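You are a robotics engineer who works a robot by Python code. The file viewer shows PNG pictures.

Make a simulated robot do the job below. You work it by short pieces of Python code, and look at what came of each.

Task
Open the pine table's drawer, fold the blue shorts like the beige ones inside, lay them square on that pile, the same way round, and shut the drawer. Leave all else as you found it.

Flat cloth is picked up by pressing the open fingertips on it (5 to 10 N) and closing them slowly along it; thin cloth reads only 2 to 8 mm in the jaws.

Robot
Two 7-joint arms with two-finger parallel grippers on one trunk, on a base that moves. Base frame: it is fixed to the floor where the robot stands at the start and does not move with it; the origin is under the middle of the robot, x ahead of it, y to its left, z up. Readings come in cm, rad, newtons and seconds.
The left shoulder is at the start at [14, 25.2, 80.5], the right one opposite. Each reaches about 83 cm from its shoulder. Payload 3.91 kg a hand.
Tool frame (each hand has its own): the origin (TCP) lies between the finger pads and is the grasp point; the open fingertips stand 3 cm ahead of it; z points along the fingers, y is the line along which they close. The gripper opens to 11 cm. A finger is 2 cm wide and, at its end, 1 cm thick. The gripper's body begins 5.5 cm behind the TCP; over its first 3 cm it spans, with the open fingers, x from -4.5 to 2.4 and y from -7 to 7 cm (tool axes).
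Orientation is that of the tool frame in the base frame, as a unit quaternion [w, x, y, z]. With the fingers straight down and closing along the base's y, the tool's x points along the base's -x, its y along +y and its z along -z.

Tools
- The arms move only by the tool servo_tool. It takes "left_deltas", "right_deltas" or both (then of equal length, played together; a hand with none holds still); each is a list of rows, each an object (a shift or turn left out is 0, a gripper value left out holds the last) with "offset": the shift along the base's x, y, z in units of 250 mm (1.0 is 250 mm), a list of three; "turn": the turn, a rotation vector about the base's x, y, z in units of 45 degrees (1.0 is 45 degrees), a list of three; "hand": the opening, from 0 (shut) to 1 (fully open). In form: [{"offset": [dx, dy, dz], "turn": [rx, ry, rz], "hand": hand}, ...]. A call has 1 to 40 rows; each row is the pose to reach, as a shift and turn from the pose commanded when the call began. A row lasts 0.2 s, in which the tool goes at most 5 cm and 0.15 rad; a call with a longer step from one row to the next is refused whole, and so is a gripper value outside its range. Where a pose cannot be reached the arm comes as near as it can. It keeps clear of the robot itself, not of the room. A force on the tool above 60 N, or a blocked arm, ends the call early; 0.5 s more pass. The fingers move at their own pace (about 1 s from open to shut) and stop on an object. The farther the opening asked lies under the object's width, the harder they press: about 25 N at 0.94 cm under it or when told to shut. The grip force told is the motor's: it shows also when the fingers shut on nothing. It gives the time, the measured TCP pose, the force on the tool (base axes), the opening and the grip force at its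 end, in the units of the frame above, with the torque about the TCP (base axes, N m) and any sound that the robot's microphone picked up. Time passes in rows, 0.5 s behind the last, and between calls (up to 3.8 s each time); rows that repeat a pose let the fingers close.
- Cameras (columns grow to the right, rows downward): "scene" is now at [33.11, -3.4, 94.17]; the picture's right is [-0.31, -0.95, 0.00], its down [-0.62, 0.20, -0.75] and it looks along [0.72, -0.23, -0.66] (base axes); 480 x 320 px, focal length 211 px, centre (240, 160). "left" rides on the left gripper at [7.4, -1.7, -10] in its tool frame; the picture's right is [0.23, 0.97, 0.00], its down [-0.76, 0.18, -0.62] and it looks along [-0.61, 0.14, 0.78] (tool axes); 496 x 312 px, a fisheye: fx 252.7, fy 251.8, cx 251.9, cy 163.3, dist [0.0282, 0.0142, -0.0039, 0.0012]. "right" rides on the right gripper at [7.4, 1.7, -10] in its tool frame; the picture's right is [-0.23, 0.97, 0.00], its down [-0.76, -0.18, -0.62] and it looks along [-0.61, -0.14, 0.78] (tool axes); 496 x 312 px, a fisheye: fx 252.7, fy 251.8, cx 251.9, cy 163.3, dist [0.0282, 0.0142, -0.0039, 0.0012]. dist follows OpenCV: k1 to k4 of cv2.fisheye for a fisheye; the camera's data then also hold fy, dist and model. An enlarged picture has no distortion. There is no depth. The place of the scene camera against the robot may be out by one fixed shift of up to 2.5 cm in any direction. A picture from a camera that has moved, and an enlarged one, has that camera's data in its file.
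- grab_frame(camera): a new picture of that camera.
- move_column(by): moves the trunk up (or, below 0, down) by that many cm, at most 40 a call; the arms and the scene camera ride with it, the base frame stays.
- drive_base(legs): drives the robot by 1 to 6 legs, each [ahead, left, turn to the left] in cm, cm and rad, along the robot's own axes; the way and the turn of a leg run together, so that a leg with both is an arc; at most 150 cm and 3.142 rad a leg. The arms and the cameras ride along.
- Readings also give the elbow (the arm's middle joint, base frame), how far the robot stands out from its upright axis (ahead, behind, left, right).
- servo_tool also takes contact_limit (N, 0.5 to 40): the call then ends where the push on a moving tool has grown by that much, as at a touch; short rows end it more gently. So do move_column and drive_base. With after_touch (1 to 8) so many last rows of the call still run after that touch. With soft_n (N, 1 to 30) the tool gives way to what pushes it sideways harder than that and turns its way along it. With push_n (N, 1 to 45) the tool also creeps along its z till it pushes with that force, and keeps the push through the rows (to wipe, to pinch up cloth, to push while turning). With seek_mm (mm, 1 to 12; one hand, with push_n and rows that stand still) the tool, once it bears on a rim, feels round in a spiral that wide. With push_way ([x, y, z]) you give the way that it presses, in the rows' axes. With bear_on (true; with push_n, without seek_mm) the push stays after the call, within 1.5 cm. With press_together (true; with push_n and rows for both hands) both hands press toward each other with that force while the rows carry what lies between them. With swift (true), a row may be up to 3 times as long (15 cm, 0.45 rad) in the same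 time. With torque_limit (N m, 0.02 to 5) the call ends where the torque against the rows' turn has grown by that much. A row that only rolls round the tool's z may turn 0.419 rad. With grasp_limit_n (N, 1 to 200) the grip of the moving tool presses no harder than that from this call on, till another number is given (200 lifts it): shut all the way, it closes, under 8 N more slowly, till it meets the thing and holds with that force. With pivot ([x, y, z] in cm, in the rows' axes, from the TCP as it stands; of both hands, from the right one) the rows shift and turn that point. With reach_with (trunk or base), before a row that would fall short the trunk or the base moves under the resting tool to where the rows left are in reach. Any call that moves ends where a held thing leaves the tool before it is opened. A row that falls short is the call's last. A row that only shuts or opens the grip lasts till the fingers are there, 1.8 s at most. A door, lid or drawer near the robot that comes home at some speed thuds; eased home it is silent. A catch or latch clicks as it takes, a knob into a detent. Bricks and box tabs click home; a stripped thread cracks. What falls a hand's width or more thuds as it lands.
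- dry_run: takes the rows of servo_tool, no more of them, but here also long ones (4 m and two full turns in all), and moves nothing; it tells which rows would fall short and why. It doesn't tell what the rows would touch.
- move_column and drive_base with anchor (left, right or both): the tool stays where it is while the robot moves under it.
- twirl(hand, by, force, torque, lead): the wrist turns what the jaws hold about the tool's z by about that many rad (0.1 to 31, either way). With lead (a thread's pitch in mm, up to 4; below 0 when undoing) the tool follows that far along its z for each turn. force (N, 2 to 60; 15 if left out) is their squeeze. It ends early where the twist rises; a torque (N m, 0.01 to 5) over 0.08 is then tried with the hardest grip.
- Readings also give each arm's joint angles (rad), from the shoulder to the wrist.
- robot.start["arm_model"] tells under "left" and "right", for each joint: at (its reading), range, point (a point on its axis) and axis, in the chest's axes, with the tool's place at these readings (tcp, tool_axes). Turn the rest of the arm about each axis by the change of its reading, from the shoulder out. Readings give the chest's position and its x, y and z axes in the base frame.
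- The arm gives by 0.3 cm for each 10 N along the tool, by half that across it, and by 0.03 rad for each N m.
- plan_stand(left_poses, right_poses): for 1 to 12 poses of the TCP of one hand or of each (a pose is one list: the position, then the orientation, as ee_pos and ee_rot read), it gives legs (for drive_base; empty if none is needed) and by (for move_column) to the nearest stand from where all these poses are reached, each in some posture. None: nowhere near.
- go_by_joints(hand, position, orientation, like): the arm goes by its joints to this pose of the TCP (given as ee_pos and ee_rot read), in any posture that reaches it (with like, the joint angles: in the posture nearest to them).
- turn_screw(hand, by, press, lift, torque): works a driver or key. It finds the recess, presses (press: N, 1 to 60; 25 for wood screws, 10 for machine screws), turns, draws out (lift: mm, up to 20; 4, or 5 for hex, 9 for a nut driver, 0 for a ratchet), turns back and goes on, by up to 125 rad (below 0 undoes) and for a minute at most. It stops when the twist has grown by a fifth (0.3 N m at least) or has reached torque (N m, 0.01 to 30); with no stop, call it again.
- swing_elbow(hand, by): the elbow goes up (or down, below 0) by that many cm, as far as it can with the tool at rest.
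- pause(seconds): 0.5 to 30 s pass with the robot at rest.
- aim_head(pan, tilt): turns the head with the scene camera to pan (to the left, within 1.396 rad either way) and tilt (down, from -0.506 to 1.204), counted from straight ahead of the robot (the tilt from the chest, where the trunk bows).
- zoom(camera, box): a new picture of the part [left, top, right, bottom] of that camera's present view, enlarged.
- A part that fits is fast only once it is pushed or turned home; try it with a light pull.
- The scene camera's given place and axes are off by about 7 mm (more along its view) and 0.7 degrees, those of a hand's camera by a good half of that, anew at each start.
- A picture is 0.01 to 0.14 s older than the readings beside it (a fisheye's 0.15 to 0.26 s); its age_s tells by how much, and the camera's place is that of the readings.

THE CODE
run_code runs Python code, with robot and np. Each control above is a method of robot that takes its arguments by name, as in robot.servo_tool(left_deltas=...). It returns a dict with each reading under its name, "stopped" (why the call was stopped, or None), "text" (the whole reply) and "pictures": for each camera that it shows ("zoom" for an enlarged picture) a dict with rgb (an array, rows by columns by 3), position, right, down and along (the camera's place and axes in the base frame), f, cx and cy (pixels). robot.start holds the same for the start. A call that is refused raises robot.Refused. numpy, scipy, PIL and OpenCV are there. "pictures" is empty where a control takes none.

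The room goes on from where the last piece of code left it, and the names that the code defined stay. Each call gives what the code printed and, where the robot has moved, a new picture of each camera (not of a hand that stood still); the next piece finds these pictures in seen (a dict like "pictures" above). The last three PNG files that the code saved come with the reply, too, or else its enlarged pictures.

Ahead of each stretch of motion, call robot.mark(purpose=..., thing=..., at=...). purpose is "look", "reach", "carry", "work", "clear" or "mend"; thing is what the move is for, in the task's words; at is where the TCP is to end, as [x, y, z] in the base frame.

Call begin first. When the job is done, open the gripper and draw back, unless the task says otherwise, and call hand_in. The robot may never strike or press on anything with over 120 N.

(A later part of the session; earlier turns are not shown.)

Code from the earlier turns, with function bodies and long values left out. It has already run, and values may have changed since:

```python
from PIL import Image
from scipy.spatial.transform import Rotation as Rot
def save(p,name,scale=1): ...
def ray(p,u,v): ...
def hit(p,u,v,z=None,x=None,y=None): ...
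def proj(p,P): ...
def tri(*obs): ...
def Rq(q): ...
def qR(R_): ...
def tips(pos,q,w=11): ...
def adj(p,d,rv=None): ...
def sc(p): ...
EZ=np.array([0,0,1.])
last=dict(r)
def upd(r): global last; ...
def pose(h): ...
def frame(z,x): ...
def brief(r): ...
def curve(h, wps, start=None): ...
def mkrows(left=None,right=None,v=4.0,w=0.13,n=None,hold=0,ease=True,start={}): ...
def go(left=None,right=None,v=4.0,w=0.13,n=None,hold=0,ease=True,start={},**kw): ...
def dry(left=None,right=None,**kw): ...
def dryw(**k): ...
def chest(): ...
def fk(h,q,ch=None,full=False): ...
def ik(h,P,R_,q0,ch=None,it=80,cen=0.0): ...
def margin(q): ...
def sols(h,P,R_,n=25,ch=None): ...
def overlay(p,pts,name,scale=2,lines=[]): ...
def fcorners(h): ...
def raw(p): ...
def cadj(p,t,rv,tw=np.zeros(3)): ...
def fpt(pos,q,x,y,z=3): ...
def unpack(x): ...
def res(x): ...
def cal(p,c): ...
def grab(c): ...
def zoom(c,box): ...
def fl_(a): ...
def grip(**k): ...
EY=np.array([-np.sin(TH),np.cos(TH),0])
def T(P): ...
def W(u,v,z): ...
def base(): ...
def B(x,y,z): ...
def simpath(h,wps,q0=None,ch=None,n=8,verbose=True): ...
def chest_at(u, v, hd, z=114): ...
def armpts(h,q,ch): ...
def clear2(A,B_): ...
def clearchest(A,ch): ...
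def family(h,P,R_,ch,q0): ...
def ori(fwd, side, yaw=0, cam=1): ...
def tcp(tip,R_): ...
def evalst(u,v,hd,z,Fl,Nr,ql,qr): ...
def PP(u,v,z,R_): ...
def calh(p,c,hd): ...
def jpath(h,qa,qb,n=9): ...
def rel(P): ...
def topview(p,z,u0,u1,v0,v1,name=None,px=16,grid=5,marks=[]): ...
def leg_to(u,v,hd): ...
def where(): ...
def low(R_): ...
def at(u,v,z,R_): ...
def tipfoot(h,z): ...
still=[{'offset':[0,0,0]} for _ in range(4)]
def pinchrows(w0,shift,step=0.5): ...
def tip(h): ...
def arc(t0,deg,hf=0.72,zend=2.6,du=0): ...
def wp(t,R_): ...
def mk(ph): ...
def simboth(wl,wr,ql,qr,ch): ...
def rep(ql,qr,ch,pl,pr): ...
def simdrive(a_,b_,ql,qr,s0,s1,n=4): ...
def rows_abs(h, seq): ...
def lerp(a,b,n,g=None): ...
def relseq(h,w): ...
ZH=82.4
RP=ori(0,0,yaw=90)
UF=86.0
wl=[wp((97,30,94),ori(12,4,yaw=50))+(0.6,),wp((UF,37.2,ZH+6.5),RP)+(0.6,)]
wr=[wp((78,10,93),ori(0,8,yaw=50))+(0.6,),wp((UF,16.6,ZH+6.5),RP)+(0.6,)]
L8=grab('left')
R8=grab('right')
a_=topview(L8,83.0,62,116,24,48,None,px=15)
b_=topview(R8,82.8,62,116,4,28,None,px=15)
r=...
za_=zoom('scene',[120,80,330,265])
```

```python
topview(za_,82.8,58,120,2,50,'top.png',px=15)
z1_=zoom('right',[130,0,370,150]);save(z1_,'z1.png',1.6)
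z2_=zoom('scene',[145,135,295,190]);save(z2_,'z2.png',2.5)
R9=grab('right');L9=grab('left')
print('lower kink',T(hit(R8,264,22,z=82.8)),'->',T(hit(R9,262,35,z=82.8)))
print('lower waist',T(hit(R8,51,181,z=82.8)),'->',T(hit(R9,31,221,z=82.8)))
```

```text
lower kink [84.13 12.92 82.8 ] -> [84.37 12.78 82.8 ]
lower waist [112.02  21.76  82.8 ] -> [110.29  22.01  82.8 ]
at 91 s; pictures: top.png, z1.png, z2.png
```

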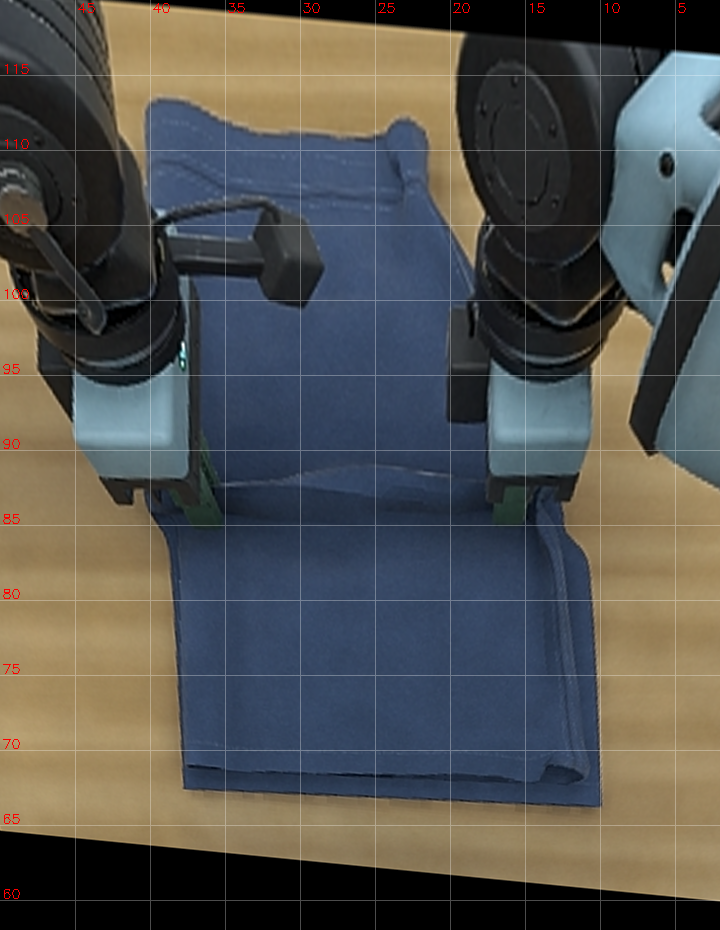

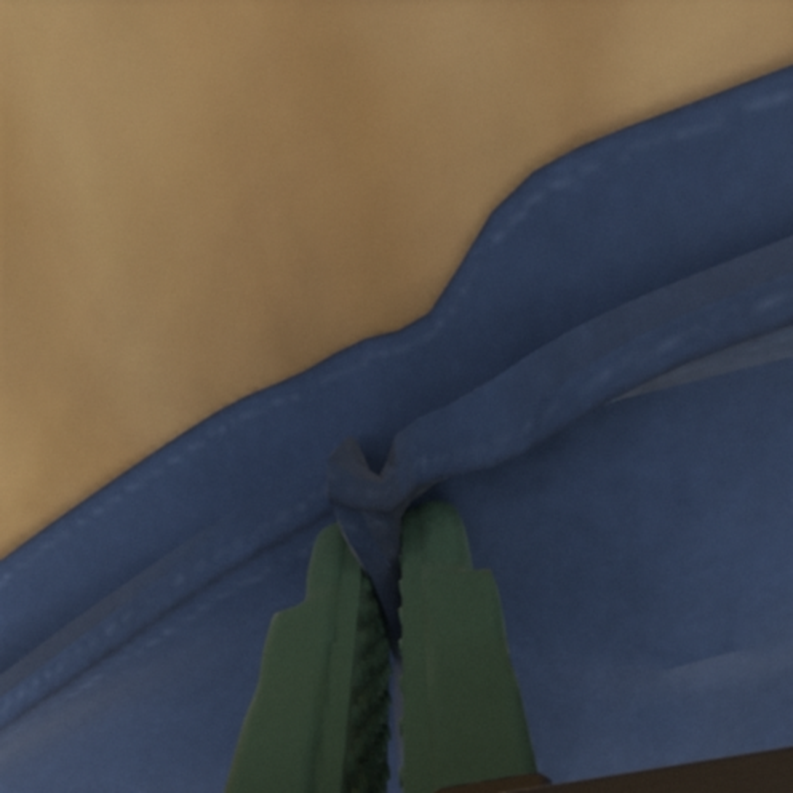

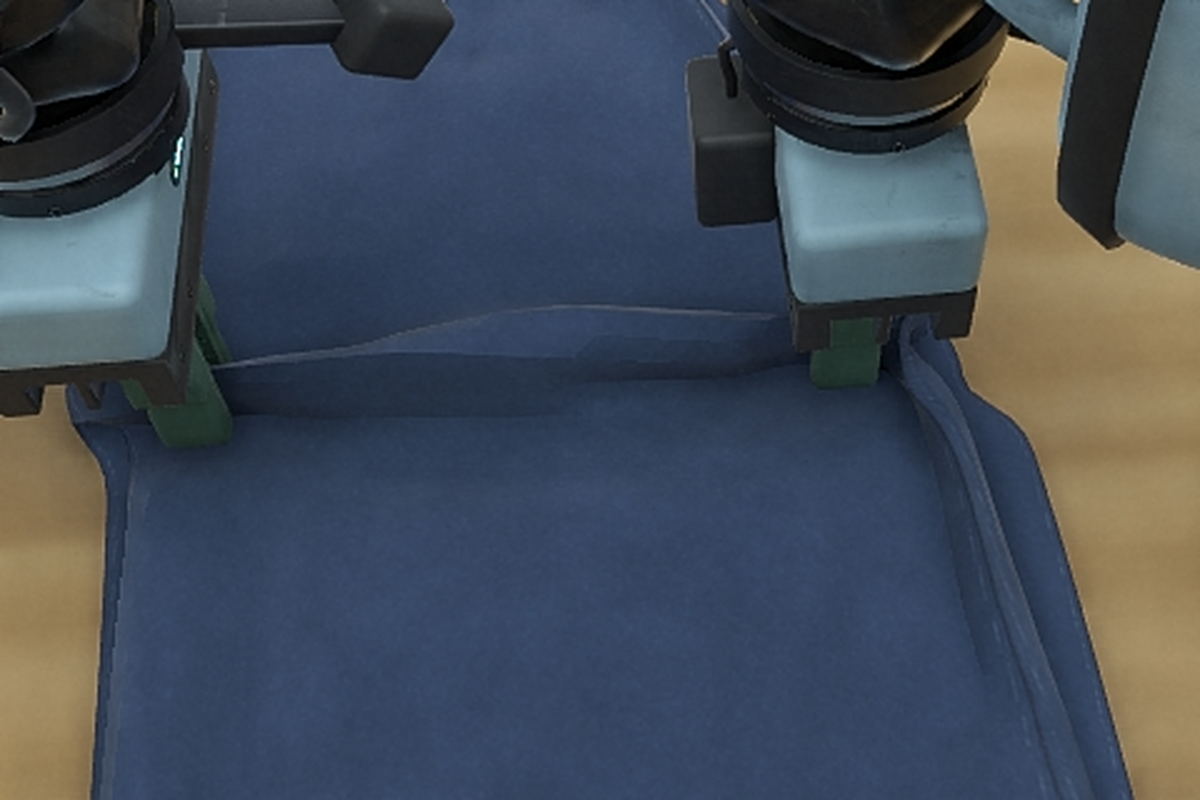

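```python
RC=ori(0,13,yaw=96)
p0,R0=pose('right')
hov=wp((UF,14.6,ZH+2.2),RC)
seq=[(p0-[0,0,0.15],R0,g) for g in (0.15,0.27,0.39,0.5,0.6,0.6)]+[(p0+[0,0,0.8],R0,0.6),(p0+[0,0,1.8],R0,0.6)]+lerp((p0+[0,0,1.8],R0),hov,3,0.62)
robot.mark(purpose='mend',thing='blue shorts',at=fl_(hov[0]))
r=robot.servo_tool(right_deltas=rows_abs('right',seq));brief(r);where()
R10=grab('right');overlay(R10,[],'r.png',lines=tipfoot('right',82.5))
topview(R10,82.6,72,100,5,25,'top.png',px=32,grid=2)
za_=zoom('scene',[120,80,330,265]);save(za_,'za.png',2.2)
```

```text
t 94.9 stopped None
  left [81.1, 46.6, 85.68] [-0.001, 0.747, -0.665, 0.001] F [-2.0, -0.8, 7.2] T [-0.05, 0.02, -0.01] w 0.76 gf 12.1 el [70.8, 75.48, 108.6]
  right [83.85, 23.62, 87.16] [-0.082, 0.775, -0.621, -0.079] F [0.2, -0.1, 0.0] T [0.01, 0.05, 0.01] w 6.85 gf 0.0 el [62.32, -2.19, 104.62]
   right joints allow a turn about the tool's z of: [4.014, -2.094]
   robot x, y, heading: [31.93, 31.71, -0.292]
   stops so far: 1
base [35.36 27.83] -0.407 L [85.92 36.97 85.68] R [86.01 13.83 87.16] [1.81, 1.068, -1.553, 2.091, -1.77, 1.461, -0.127] [1.784, 0.051, -1.396, 1.244, 1.431, -1.473, -0.927]
at 95 s; pictures: scene, right, r.png, top.png, za.png
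```

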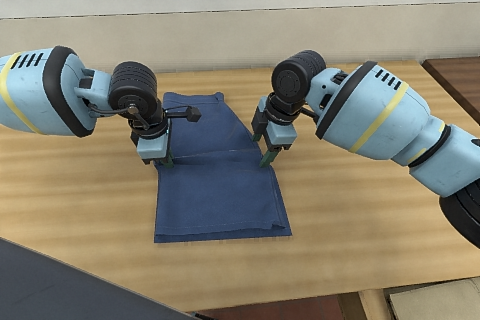

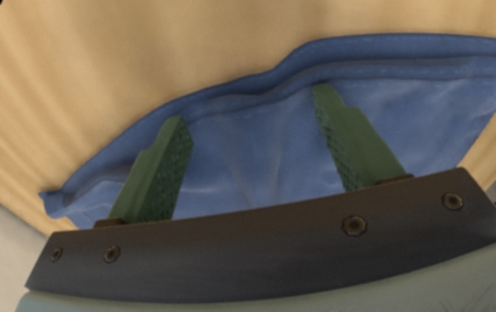

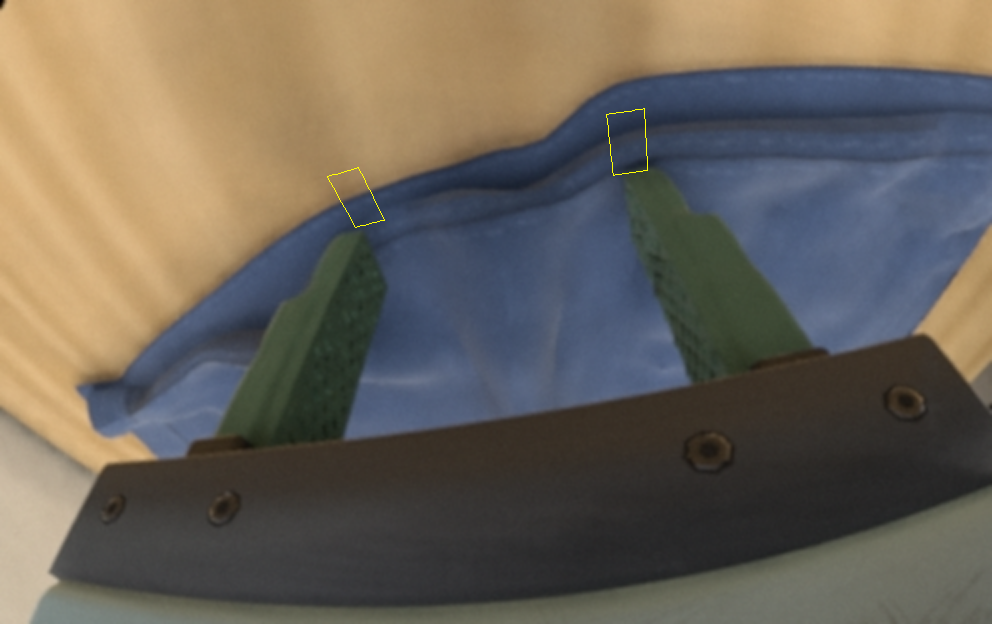

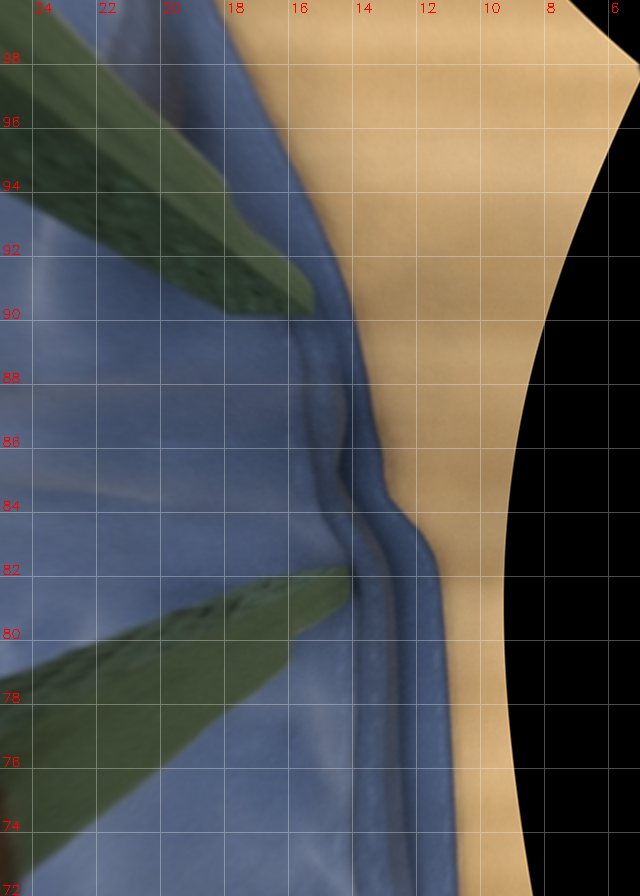

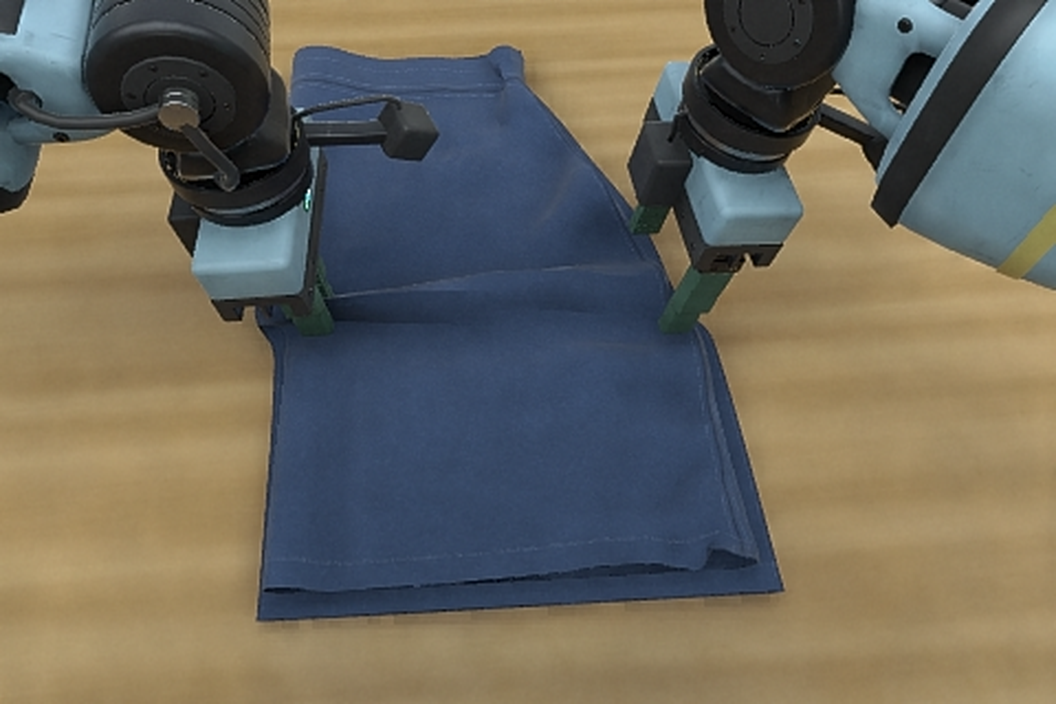

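```python
RC=ori(0,10,yaw=103)
tg=wp((UF+0.1,14.0,ZH+0.8),RC)
robot.mark(purpose='mend',thing='blue shorts',at=fl_(tg[0]))
r=go(right=[tg],v=1.0)
r=robot.servo_tool(right_deltas=still+still[:1],push_n=8,push_way=[0,0,-1]);brief(r);print(tip('right'))
Ra=grab('right');save(Ra,'ra.png',2)
if r['right_force'][2]>4:
    rw=pinchrows(6.8,0.3*EY,step=0.45)+[{'offset':[float(a) for a in 0.3*EY/25],'hand':0.0}]
    r=robot.servo_tool(right_deltas=rw,push_n=8,push_way=[0,0,-1]);brief(r);where()
z1_=zoom('right',[130,0,370,150]);save(z1_,'z1.png',1.6)
za_=zoom('scene',[120,80,330,265]);save(za_,'za.png',2.2)
```

```text
t 95.8 stopped None
  left [81.1, 46.6, 85.68] [-0.001, 0.747, -0.665, 0.001] F [-1.7, -1.1, 7.1] T [-0.05, 0.02, -0.01] w 0.76 gf 12.2 el [70.8, 75.48, 108.6]
  right [83.94, 23.28, 86.06] [-0.063, 0.813, -0.576, -0.057] F [0.1, -0.1, 0.3] T [0.02, 0.03, 0.01] w 6.85 gf 0.1 el [62.4, -1.62, 104.7]
   right joints allow a turn about the tool's z of: [4.363, -1.92]
   robot x, y, heading: [31.93, 31.71, -0.292]
   stops so far: 1
t 97.0 stopped None
  left [81.09, 46.6, 85.68] [-0.002, 0.747, -0.665, 0.002] F [-1.7, -0.9, 7.5] T [-0.03, 0.01, -0.01] w 0.76 gf 12.2 el [70.8, 75.48, 108.6]
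  right [83.93, 23.28, 85.59] [-0.061, 0.813, -0.576, -0.059] F [1.5, -0.5, 8.7] T [-0.13, 0.34, 0.05] w 6.82 gf 0.0 el [62.41, -1.4, 104.5]
   right joints allow a turn about the tool's z of: [4.363, -1.92]
   robot x, y, heading: [31.93, 31.71, -0.292]
   stops so far: 1
[86.03 13.99 82.63]
t 103.2 stopped None
  left [81.09, 46.61, 85.68] [-0.002, 0.748, -0.664, 0.002] F [-1.4, -0.9, 7.1] T [-0.03, 0.01, 0.0] w 0.76 gf 12.1 el [70.8, 75.48, 108.6]
  right [83.92, 23.61, 85.49] [-0.062, 0.815, -0.573, -0.058] F [0.7, -1.0, 7.7] T [-0.02, 0.12, 0.01] w 0.88 gf 24.1 el [62.4, -1.21, 104.29]
   right joints allow a turn about the tool's z of: [4.363, -1.92]
   robot x, y, heading: [31.93, 31.71, -0.292]
   stops so far: 1
base [35.36 27.83] -0.407 L [85.91 36.98 85.68] R [86.08 13.81 85.49] [1.81, 1.068, -1.553, 2.091, -1.772, 1.461, -0.127] [1.777, 0.019, -1.431, 1.204, 1.395, -1.484, -1.052]
at 103 s; pictures: scene, right, ra.png, z1.png, za.png
```

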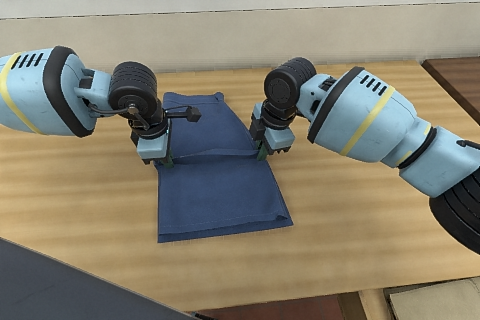

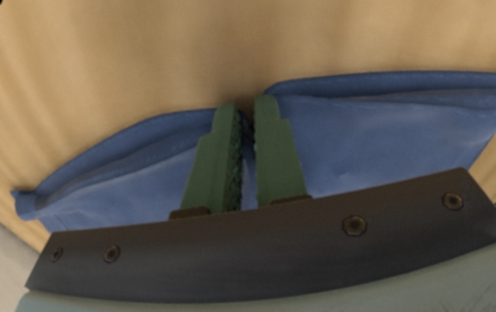

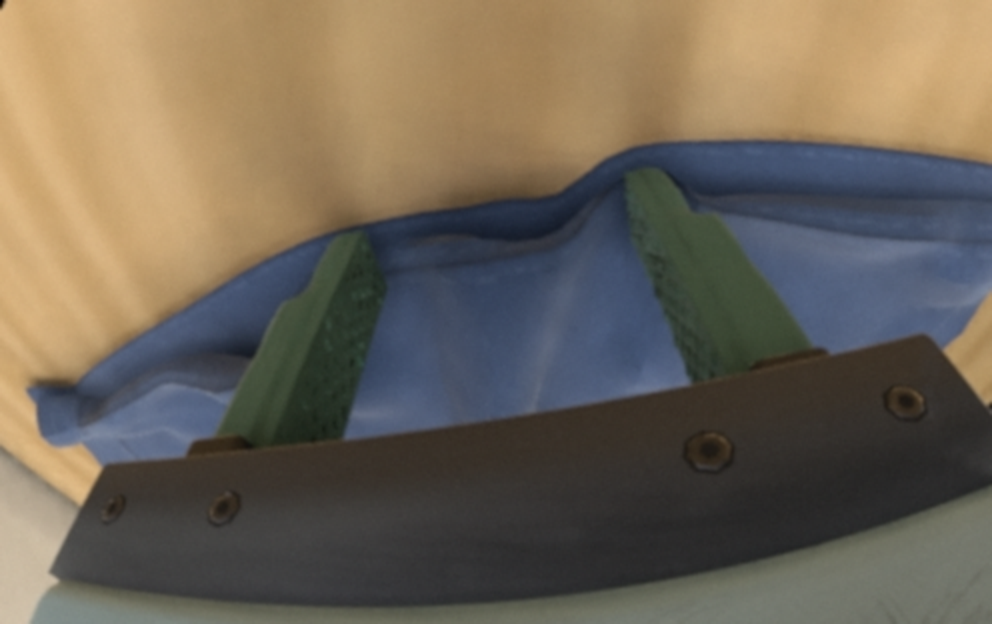

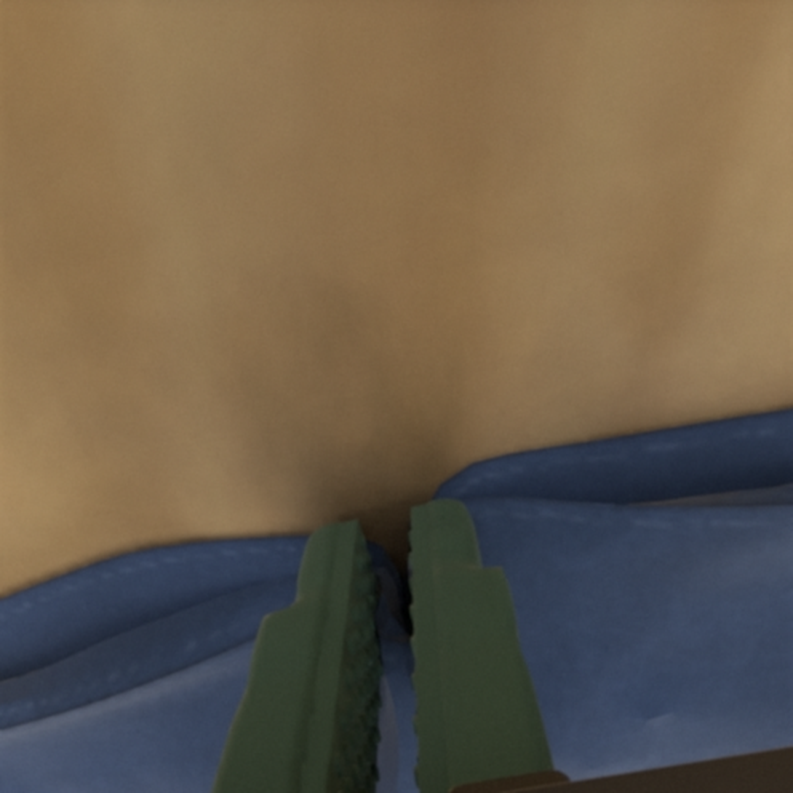

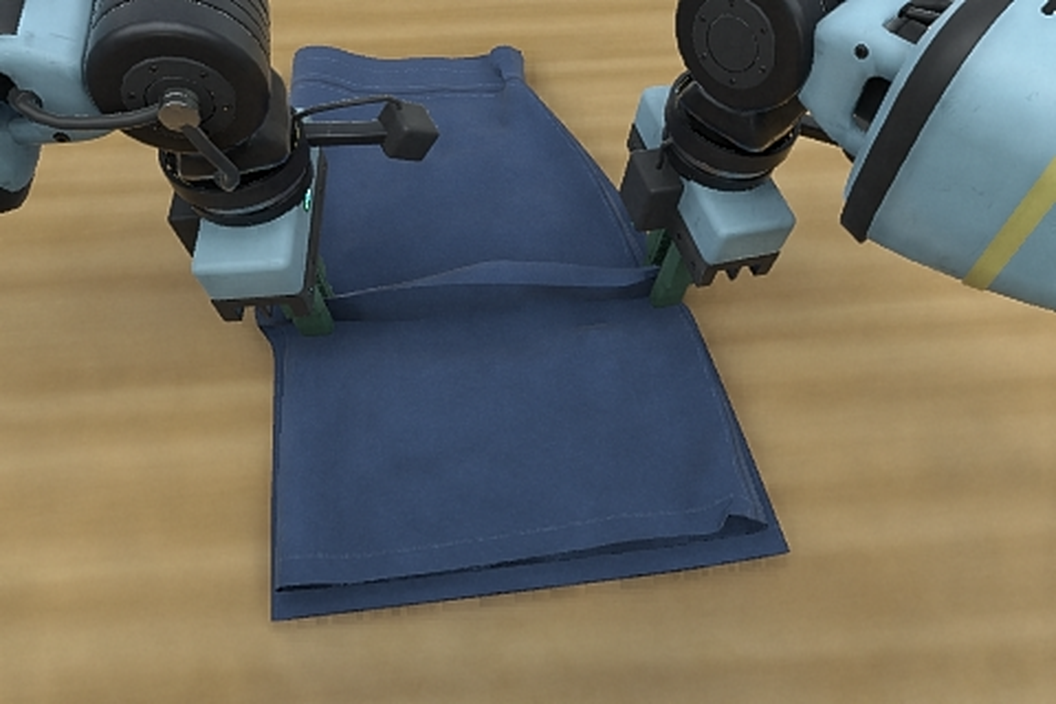

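```python
tl_,tr_=tip('left'),tip('right');print(tl_,tr_)
wl=[wp((86.0,36.7,90.7),ori(3,0,yaw=90))];wr=[wp((86.1,14.6,90.7),ori(0,10,yaw=98))]
wl=[wp((86.0,36.7,90.7),RP)]
robot.mark(purpose='work',thing='blue shorts',at=fl_(wr[-1][0]))
r=go(left=wl,right=wr,v=1.5);where()
save(grab('left'),'l.png',2);save(grab('right'),'r.png',2)
za_=zoom('scene',[120,60,330,245]);save(za_,'za.png',2.2)
```

```text
[85.93 36.98 82.68] [86.07 14.32 82.53]
t 105.1 stopped None
  left [81.3, 46.37, 93.34] [-0.002, 0.745, -0.667, -0.004] F [-0.2, -0.2, -0.9] T [0.01, -0.03, 0.0] w 0.75 gf 12.4 el [71.2, 75.31, 111.1]
  right [83.96, 23.88, 93.27] [-0.064, 0.787, -0.61, -0.061] F [0.3, 0.0, -0.8] T [0.01, 0.06, 0.01] w 0.84 gf 23.3 el [63.1, -1.5, 107.8]
   left joints allow a turn about the tool's z of: [2.793, -3.142]
   right joints allow a turn about the tool's z of: [4.014, -2.094]
   robot x, y, heading: [31.92, 31.71, -0.292]
   stops so far: 1
base [35.35 27.83] -0.407 L [86.09 36.72 93.34] R [86.15 14.07 93.27] [1.93, 1.068, -1.447, 2.112, -1.609, 1.625, -0.129] [1.874, 0.021, -1.337, 1.253, 1.452, -1.604, -0.911]
at 105 s; pictures: scene, right, left, l.png, r.png, za.png
```

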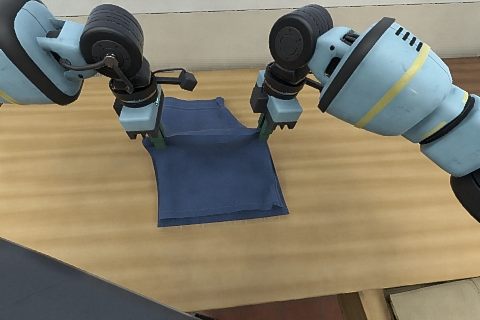

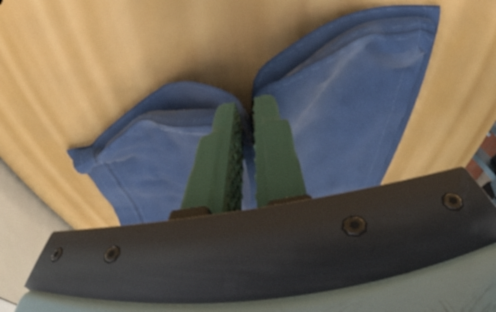

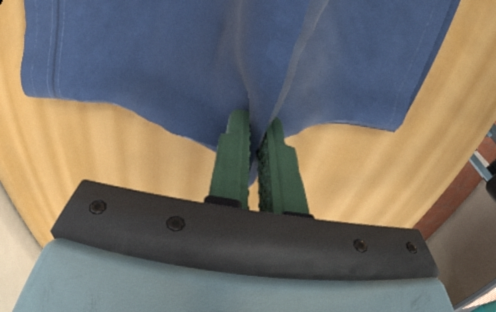

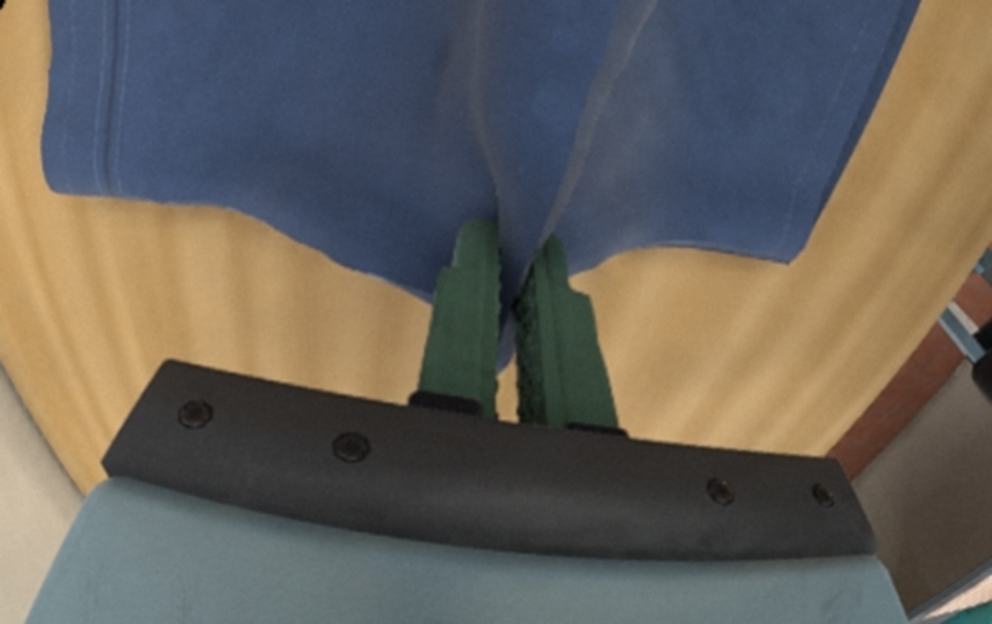

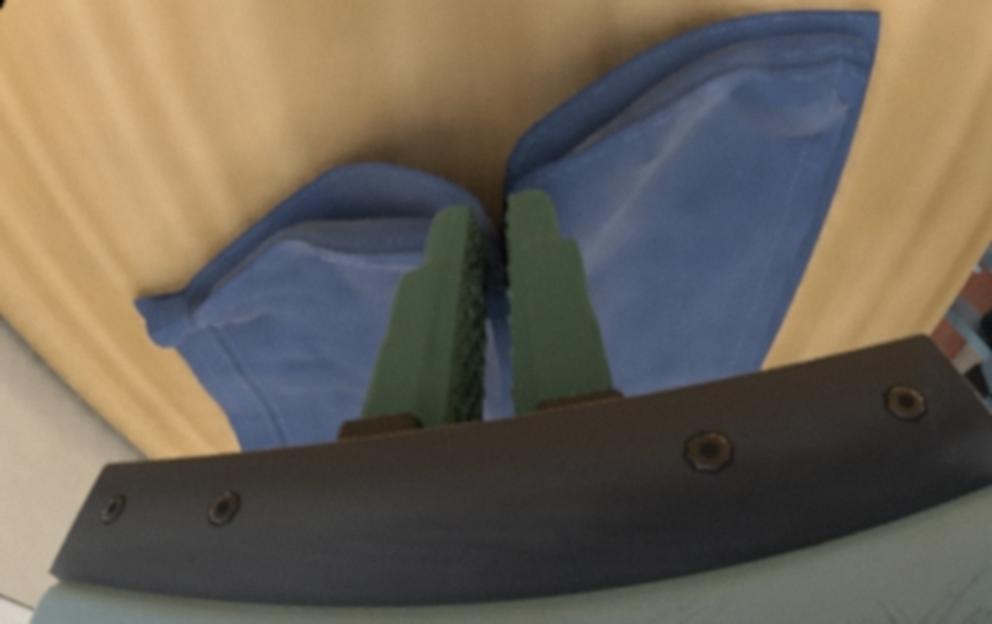

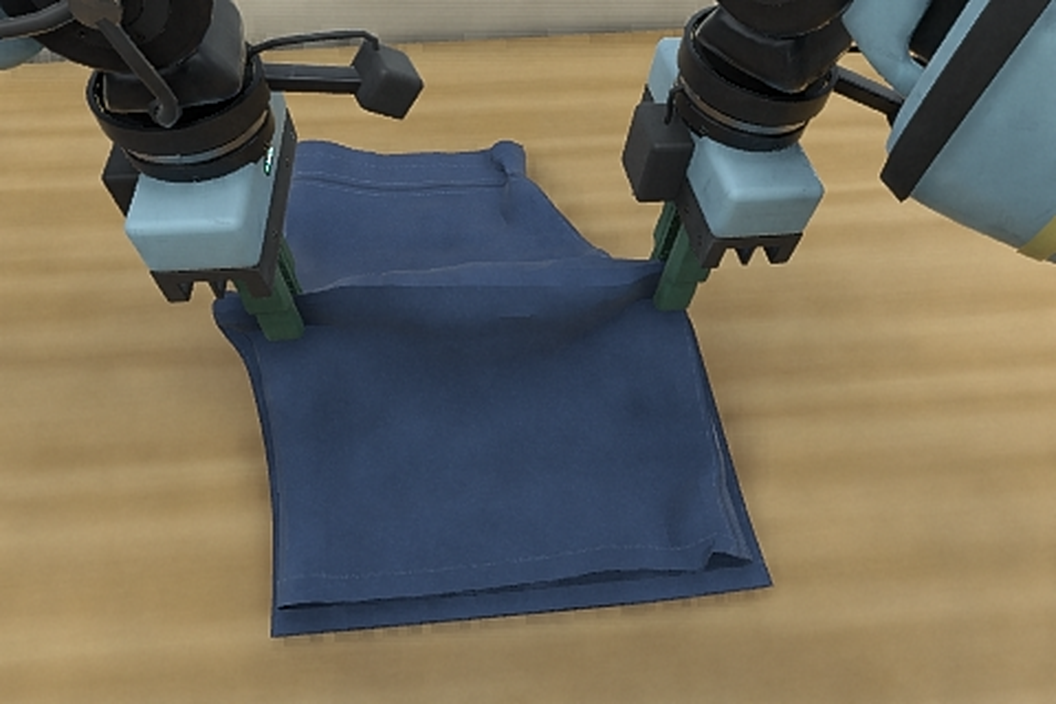

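```python
RL0=ori(0,10,yaw=90);RR0=ori(0,10,yaw=96);GAP=22.1
def pair(u,v,z,psi,lean):
    Rz=Rot.from_rotvec(EZ*np.radians(psi));Rl_=Rot.from_rotvec(-EY*np.radians(lean))
    M=W(u,v,z);d=Rz.apply(EY)*GAP/2
    return (tcp(M+d,Rz*Rl_*RL0),Rz*Rl_*RL0),(tcp(M-d,Rz*Rl_*RR0),Rz*Rl_*RR0)
def two(lst):
    ps=[pair(*a) for a in lst];return [p[0] for p in ps],[p[1] for p in ps]
def simb2(lst,ql,qr,ch):
    for a in lst:
        a_,b_=pair(*a);ql=simpath('left',[a_],ql,ch,verbose=False);qr=simpath('right',[b_],qr,ch,verbose=False)
        rep(ql,qr,ch,a_[0],b_[0]);print('      elbows',T(fk('left',ql,ch,True)[2][3]),T(fk('right',qr,ch,True)[2][3]))
    return ql,qr
lift=[(86.2,25.6,99,0,4),(86.5,25.6,106,-3,10),(86,24,109.5,-12,16)]
ql,qr=simb2(lift,last['left_joint angles'],last['right_joint angles'],chest())
ST=(25,21,-1.25);ch2=chest_at(*ST)
P,M=fk('left',ql,ch2);P2,M2=fk('right',qr,ch2);print('after drive',T(P),T(P2),-12+np.degrees(ST[2]+0.407))
lay=[(42,-38,107,-80,22),(37.5,-47,101,-88,28),(38,-46,93,-88,30),(39,-36,87,-88,30),(39,-25,79,-88,30),(39,-16.2,71.5,-88,30)]
ql,qr=simb2(lay,ql,qr,ch2)
wl,wr=two(lift);d=dry(left=wl,right=wr,v=2.2)
```

```text
L [ 2.12  0.94 -1.41  2.08 -1.5   1.91 -0.02] e0.0 R [ 2.    0.03 -1.26  1.31  1.5  -1.68 -0.83] e0.0 aa6.1 cl17.4 cr10.6
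      elbows [ 81.45  63.01 114.97] [ 62.74  -9.31 112.24]
L [ 2.3   0.92 -1.41  2.06 -1.45  1.98 -0.07] e0.0 R [ 2.1   0.05 -1.19  1.38  1.51 -1.71 -0.73] e0.0 aa6.0 cl16.5 cr10.6
      elbows [ 81.05  62.68 119.07] [ 62.36  -9.97 115.88]
L [ 2.36  0.88 -1.38  2.05 -1.51  1.98 -0.22] e0.0 R [ 2.15  0.14 -1.17  1.57  1.47 -1.73 -0.48] e0.0 aa6.1 cl14.7 cr9.7
      elbows [ 81.14  61.63 120.71] [ 61.05 -12.42 117.59]
after drive [ 64.41 -13.5  112.56] [ 45.22 -24.47 112.56] -60.300342129528396
L [ 2.27  0.28 -1.48  1.37 -1.8   1.68 -0.63] e0.0 R [ 2.07  0.55 -1.18  1.66  1.32 -1.68 -0.52] e0.0 aa6.1 cl14.2 cr19.0
      elbows [ 67.03  -5.54 120.7 ] [ -1.67 -26.16 114.89]
L [ 2.16  0.01 -1.54  0.91 -1.93  1.38 -0.88] e0.0 R [ 1.96  0.65 -1.24  1.61  1.13 -1.51 -0.54] e0.0 aa6.1 cl9.7 cr21.0
      elbows [ 58.83  -9.5  116.95] [ -4.97 -25.53 111.69]
L [ 2.04  0.09 -1.61  1.08 -2.05  1.27 -0.74] e0.0 R [ 1.83  0.68 -1.31  1.7   0.97 -1.39 -0.44] e0.0 aa6.0 cl11.3 cr21.9
      elbows [ 61.5   -8.96 112.84] [ -5.88 -24.88 107.8 ]
L [ 1.97  0.34 -1.69  1.62 -2.2   1.33 -0.42] e0.0 R [ 1.7   0.7  -1.39  2.02  0.8  -1.46 -0.15] e0.0 aa6.1 cl15.9 cr17.8
      elbows [ 69.12  -5.18 110.36] [ -7.01 -23.73 104.28]
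L [ 1.84  0.49 -1.82  1.98 -2.45  1.39 -0.13] e0.0 R [ 1.5   0.66 -1.54  2.23  0.5  -1.56  0.13] e0.0 aa6.1 cl16.8 cr13.1
      elbows [ 72.87  -1.46 105.94] [ -6.28 -21.74  98.6 ]
L [ 1.67  0.56 -1.97  2.13 -2.73  1.43  0.05] e0.0 R [ 1.31  0.56 -1.72  2.24  0.2  -1.63  0.29] e0.0 aa6.1 cl14.6 cr9.5
      elbows [ 73.97   1.78 100.93] [ -4.3  -18.53  92.68]
11 rows: every row is in reach
at 105 s; pictures: scene
```

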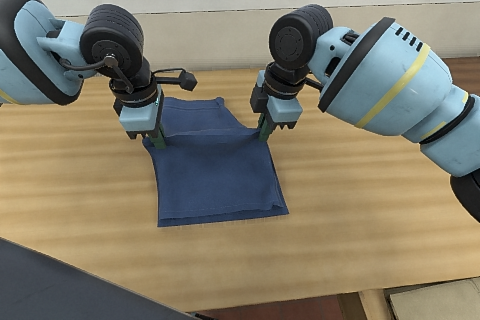

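```python
RL0=ori(0,2,yaw=90)
wl,wr=two(lift);d=dry(left=wl,right=wr,v=2.2)
if 'every row' in d['text']:
    robot.mark(purpose='work',thing='blue shorts',at=fl_(wr[-1][0]))
    r=go(left=wl,right=wr,v=2.0);where()
    save(grab('left'),'l.png',2);save(grab('right'),'r.png',2);save(grab('scene'),'s.png',2.2)
```

```text
11 rows: every row is in reach
t 108.0 stopped None
  left [82.94, 44.73, 112.36] [0.104, -0.669, 0.73, -0.09] F [-0.2, -0.1, -1.6] T [-0.03, 0.0, 0.0] w 0.74 gf 11.7 el [71.69, 73.2, 120.79]
  right [80.84, 22.21, 112.28] [-0.153, 0.71, -0.686, 0.051] F [0.3, 0.1, -1.0] T [0.0, 0.05, 0.02] w 0.83 gf 23.2 el [62.01, -5.4, 117.91]
   left joints allow a turn about the tool's z of: [2.618, -3.316]
   right joints allow a turn about the tool's z of: [3.491, -2.443]
   robot x, y, heading: [31.93, 31.71, -0.292]
   stops so far: 1
base [35.36 27.83] -0.407 L [ 87.53  34.9  112.36] R [ 82.86  12.77 112.28] [2.409, 0.972, -1.421, 2.065, -1.45, 1.824, -0.278] [2.164, 0.14, -1.18, 1.566, 1.482, -1.721, -0.482]
at 109 s; pictures: scene, right, left, l.png, r.png, s.png
```

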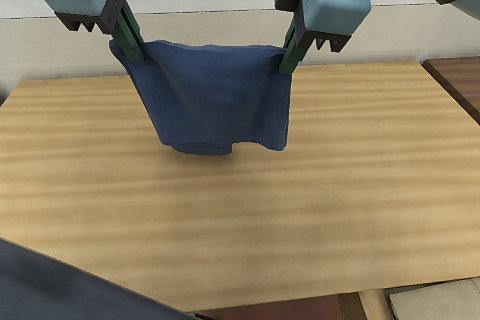

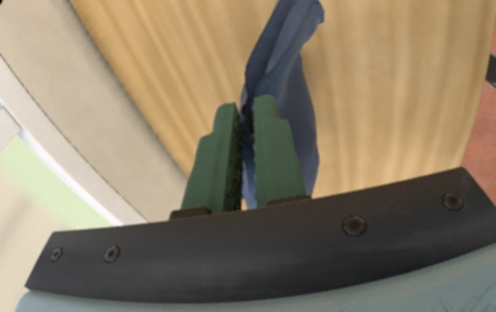

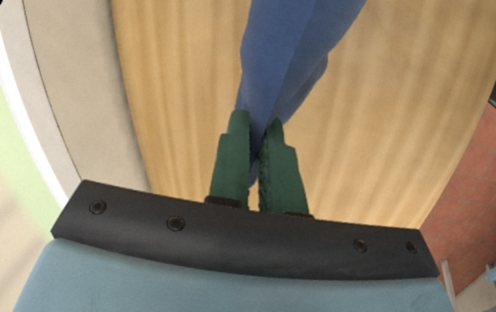

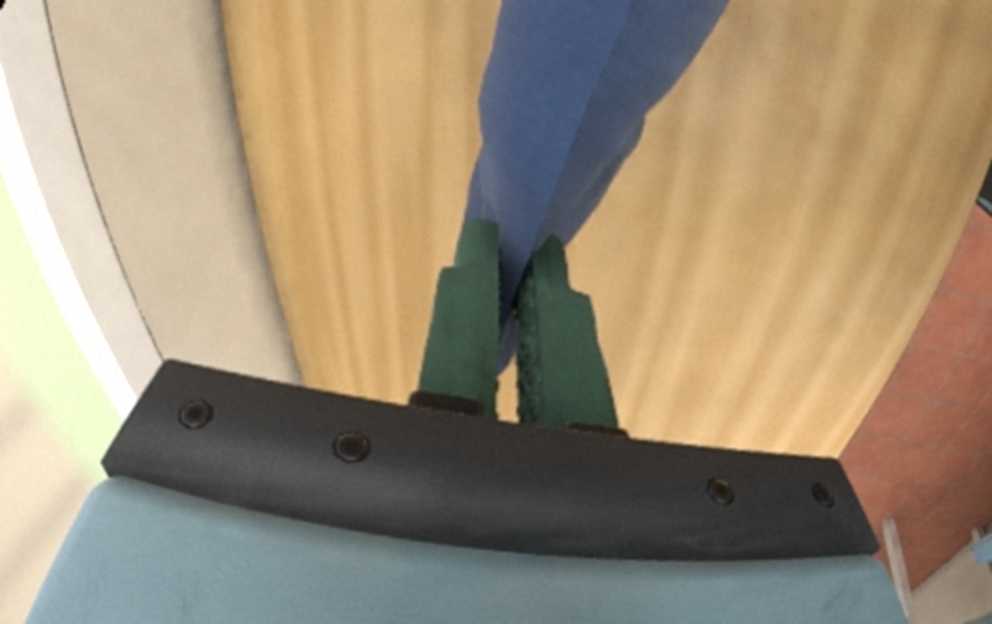

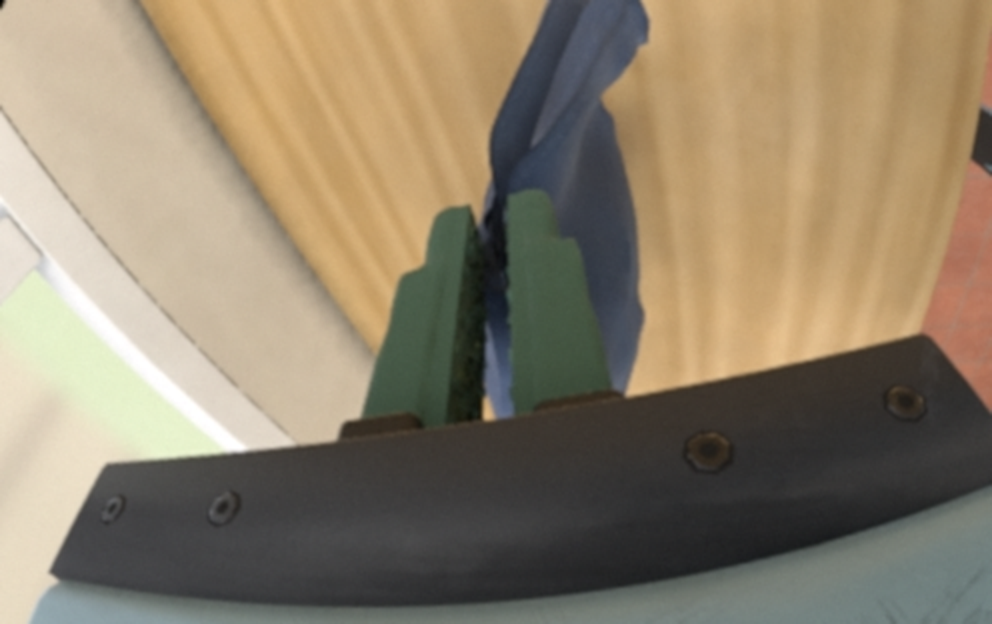

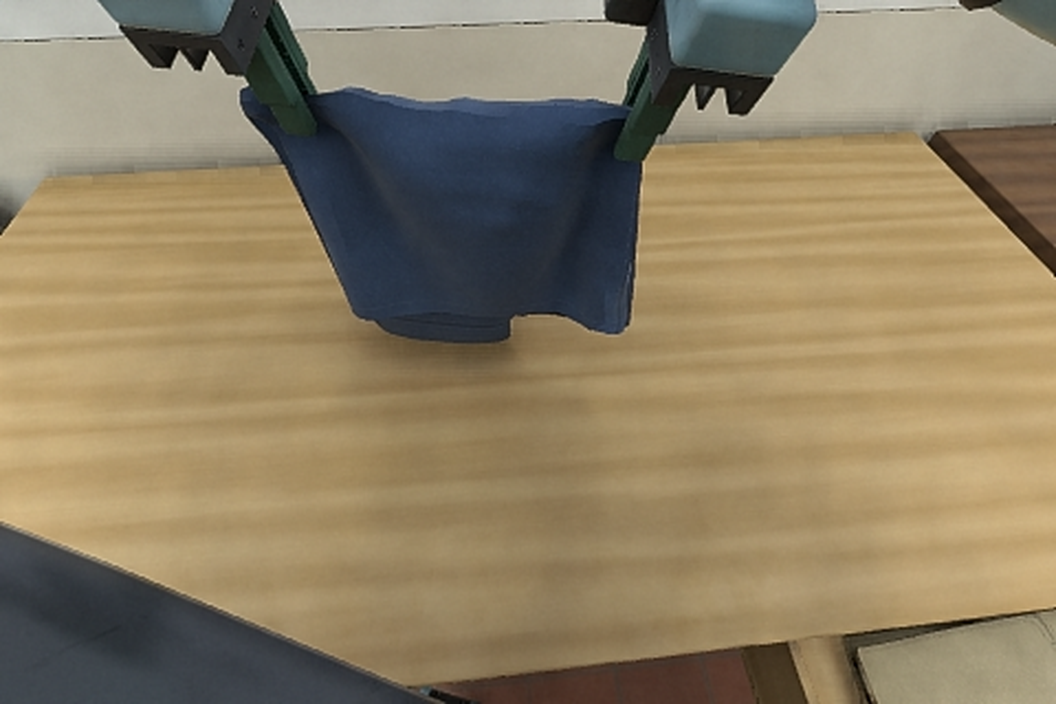

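```python
robot.mark(purpose='carry',thing='blue shorts',at=fl_(pair(39,-16.2,71.5,-88,30)[1][0]))
r=robot.drive_base(legs=[leg_to(*ST)]);brief(r);where()
r=robot.aim_head(pan=-0.2,tilt=1.1);upd(r)
S11=grab('scene');save(S11,'s.png',2.2)
zq=zoom('scene',[130,100,390,290]);save(zq,'zq.png',2.2)
topview(zq,68.6,14,62,-50,0,'top.png',px=18)
```

```text
t 111.3 stopped None
  left [66.02, -5.16, 112.42] [0.06, -0.316, 0.939, -0.125] F [-0.5, 0.0, -1.7] T [-0.03, -0.01, 0.02] w 0.73 gf 11.4 el [79.71, 22.22, 120.81]
  right [48.01, -18.65, 112.32] [0.12, -0.371, 0.914, -0.108] F [0.0, -0.4, -1.0] T [0.07, 0.03, 0.07] w 0.59 gf 16.8 el [14.98, -23.38, 117.89]
   robot x, y, heading: [22.4, 24.09, -1.124]
   stops so far: 1
base [25.02 21.36] -1.239 L [ 64.99 -12.71 112.42] R [ 45.55 -24.04 112.32] [2.409, 0.97, -1.419, 2.065, -1.452, 1.826, -0.274] [2.162, 0.14, -1.18, 1.564, 1.484, -1.719, -0.483]
at 113 s; pictures: scene, right, left, s.png, zq.png, top.png
```

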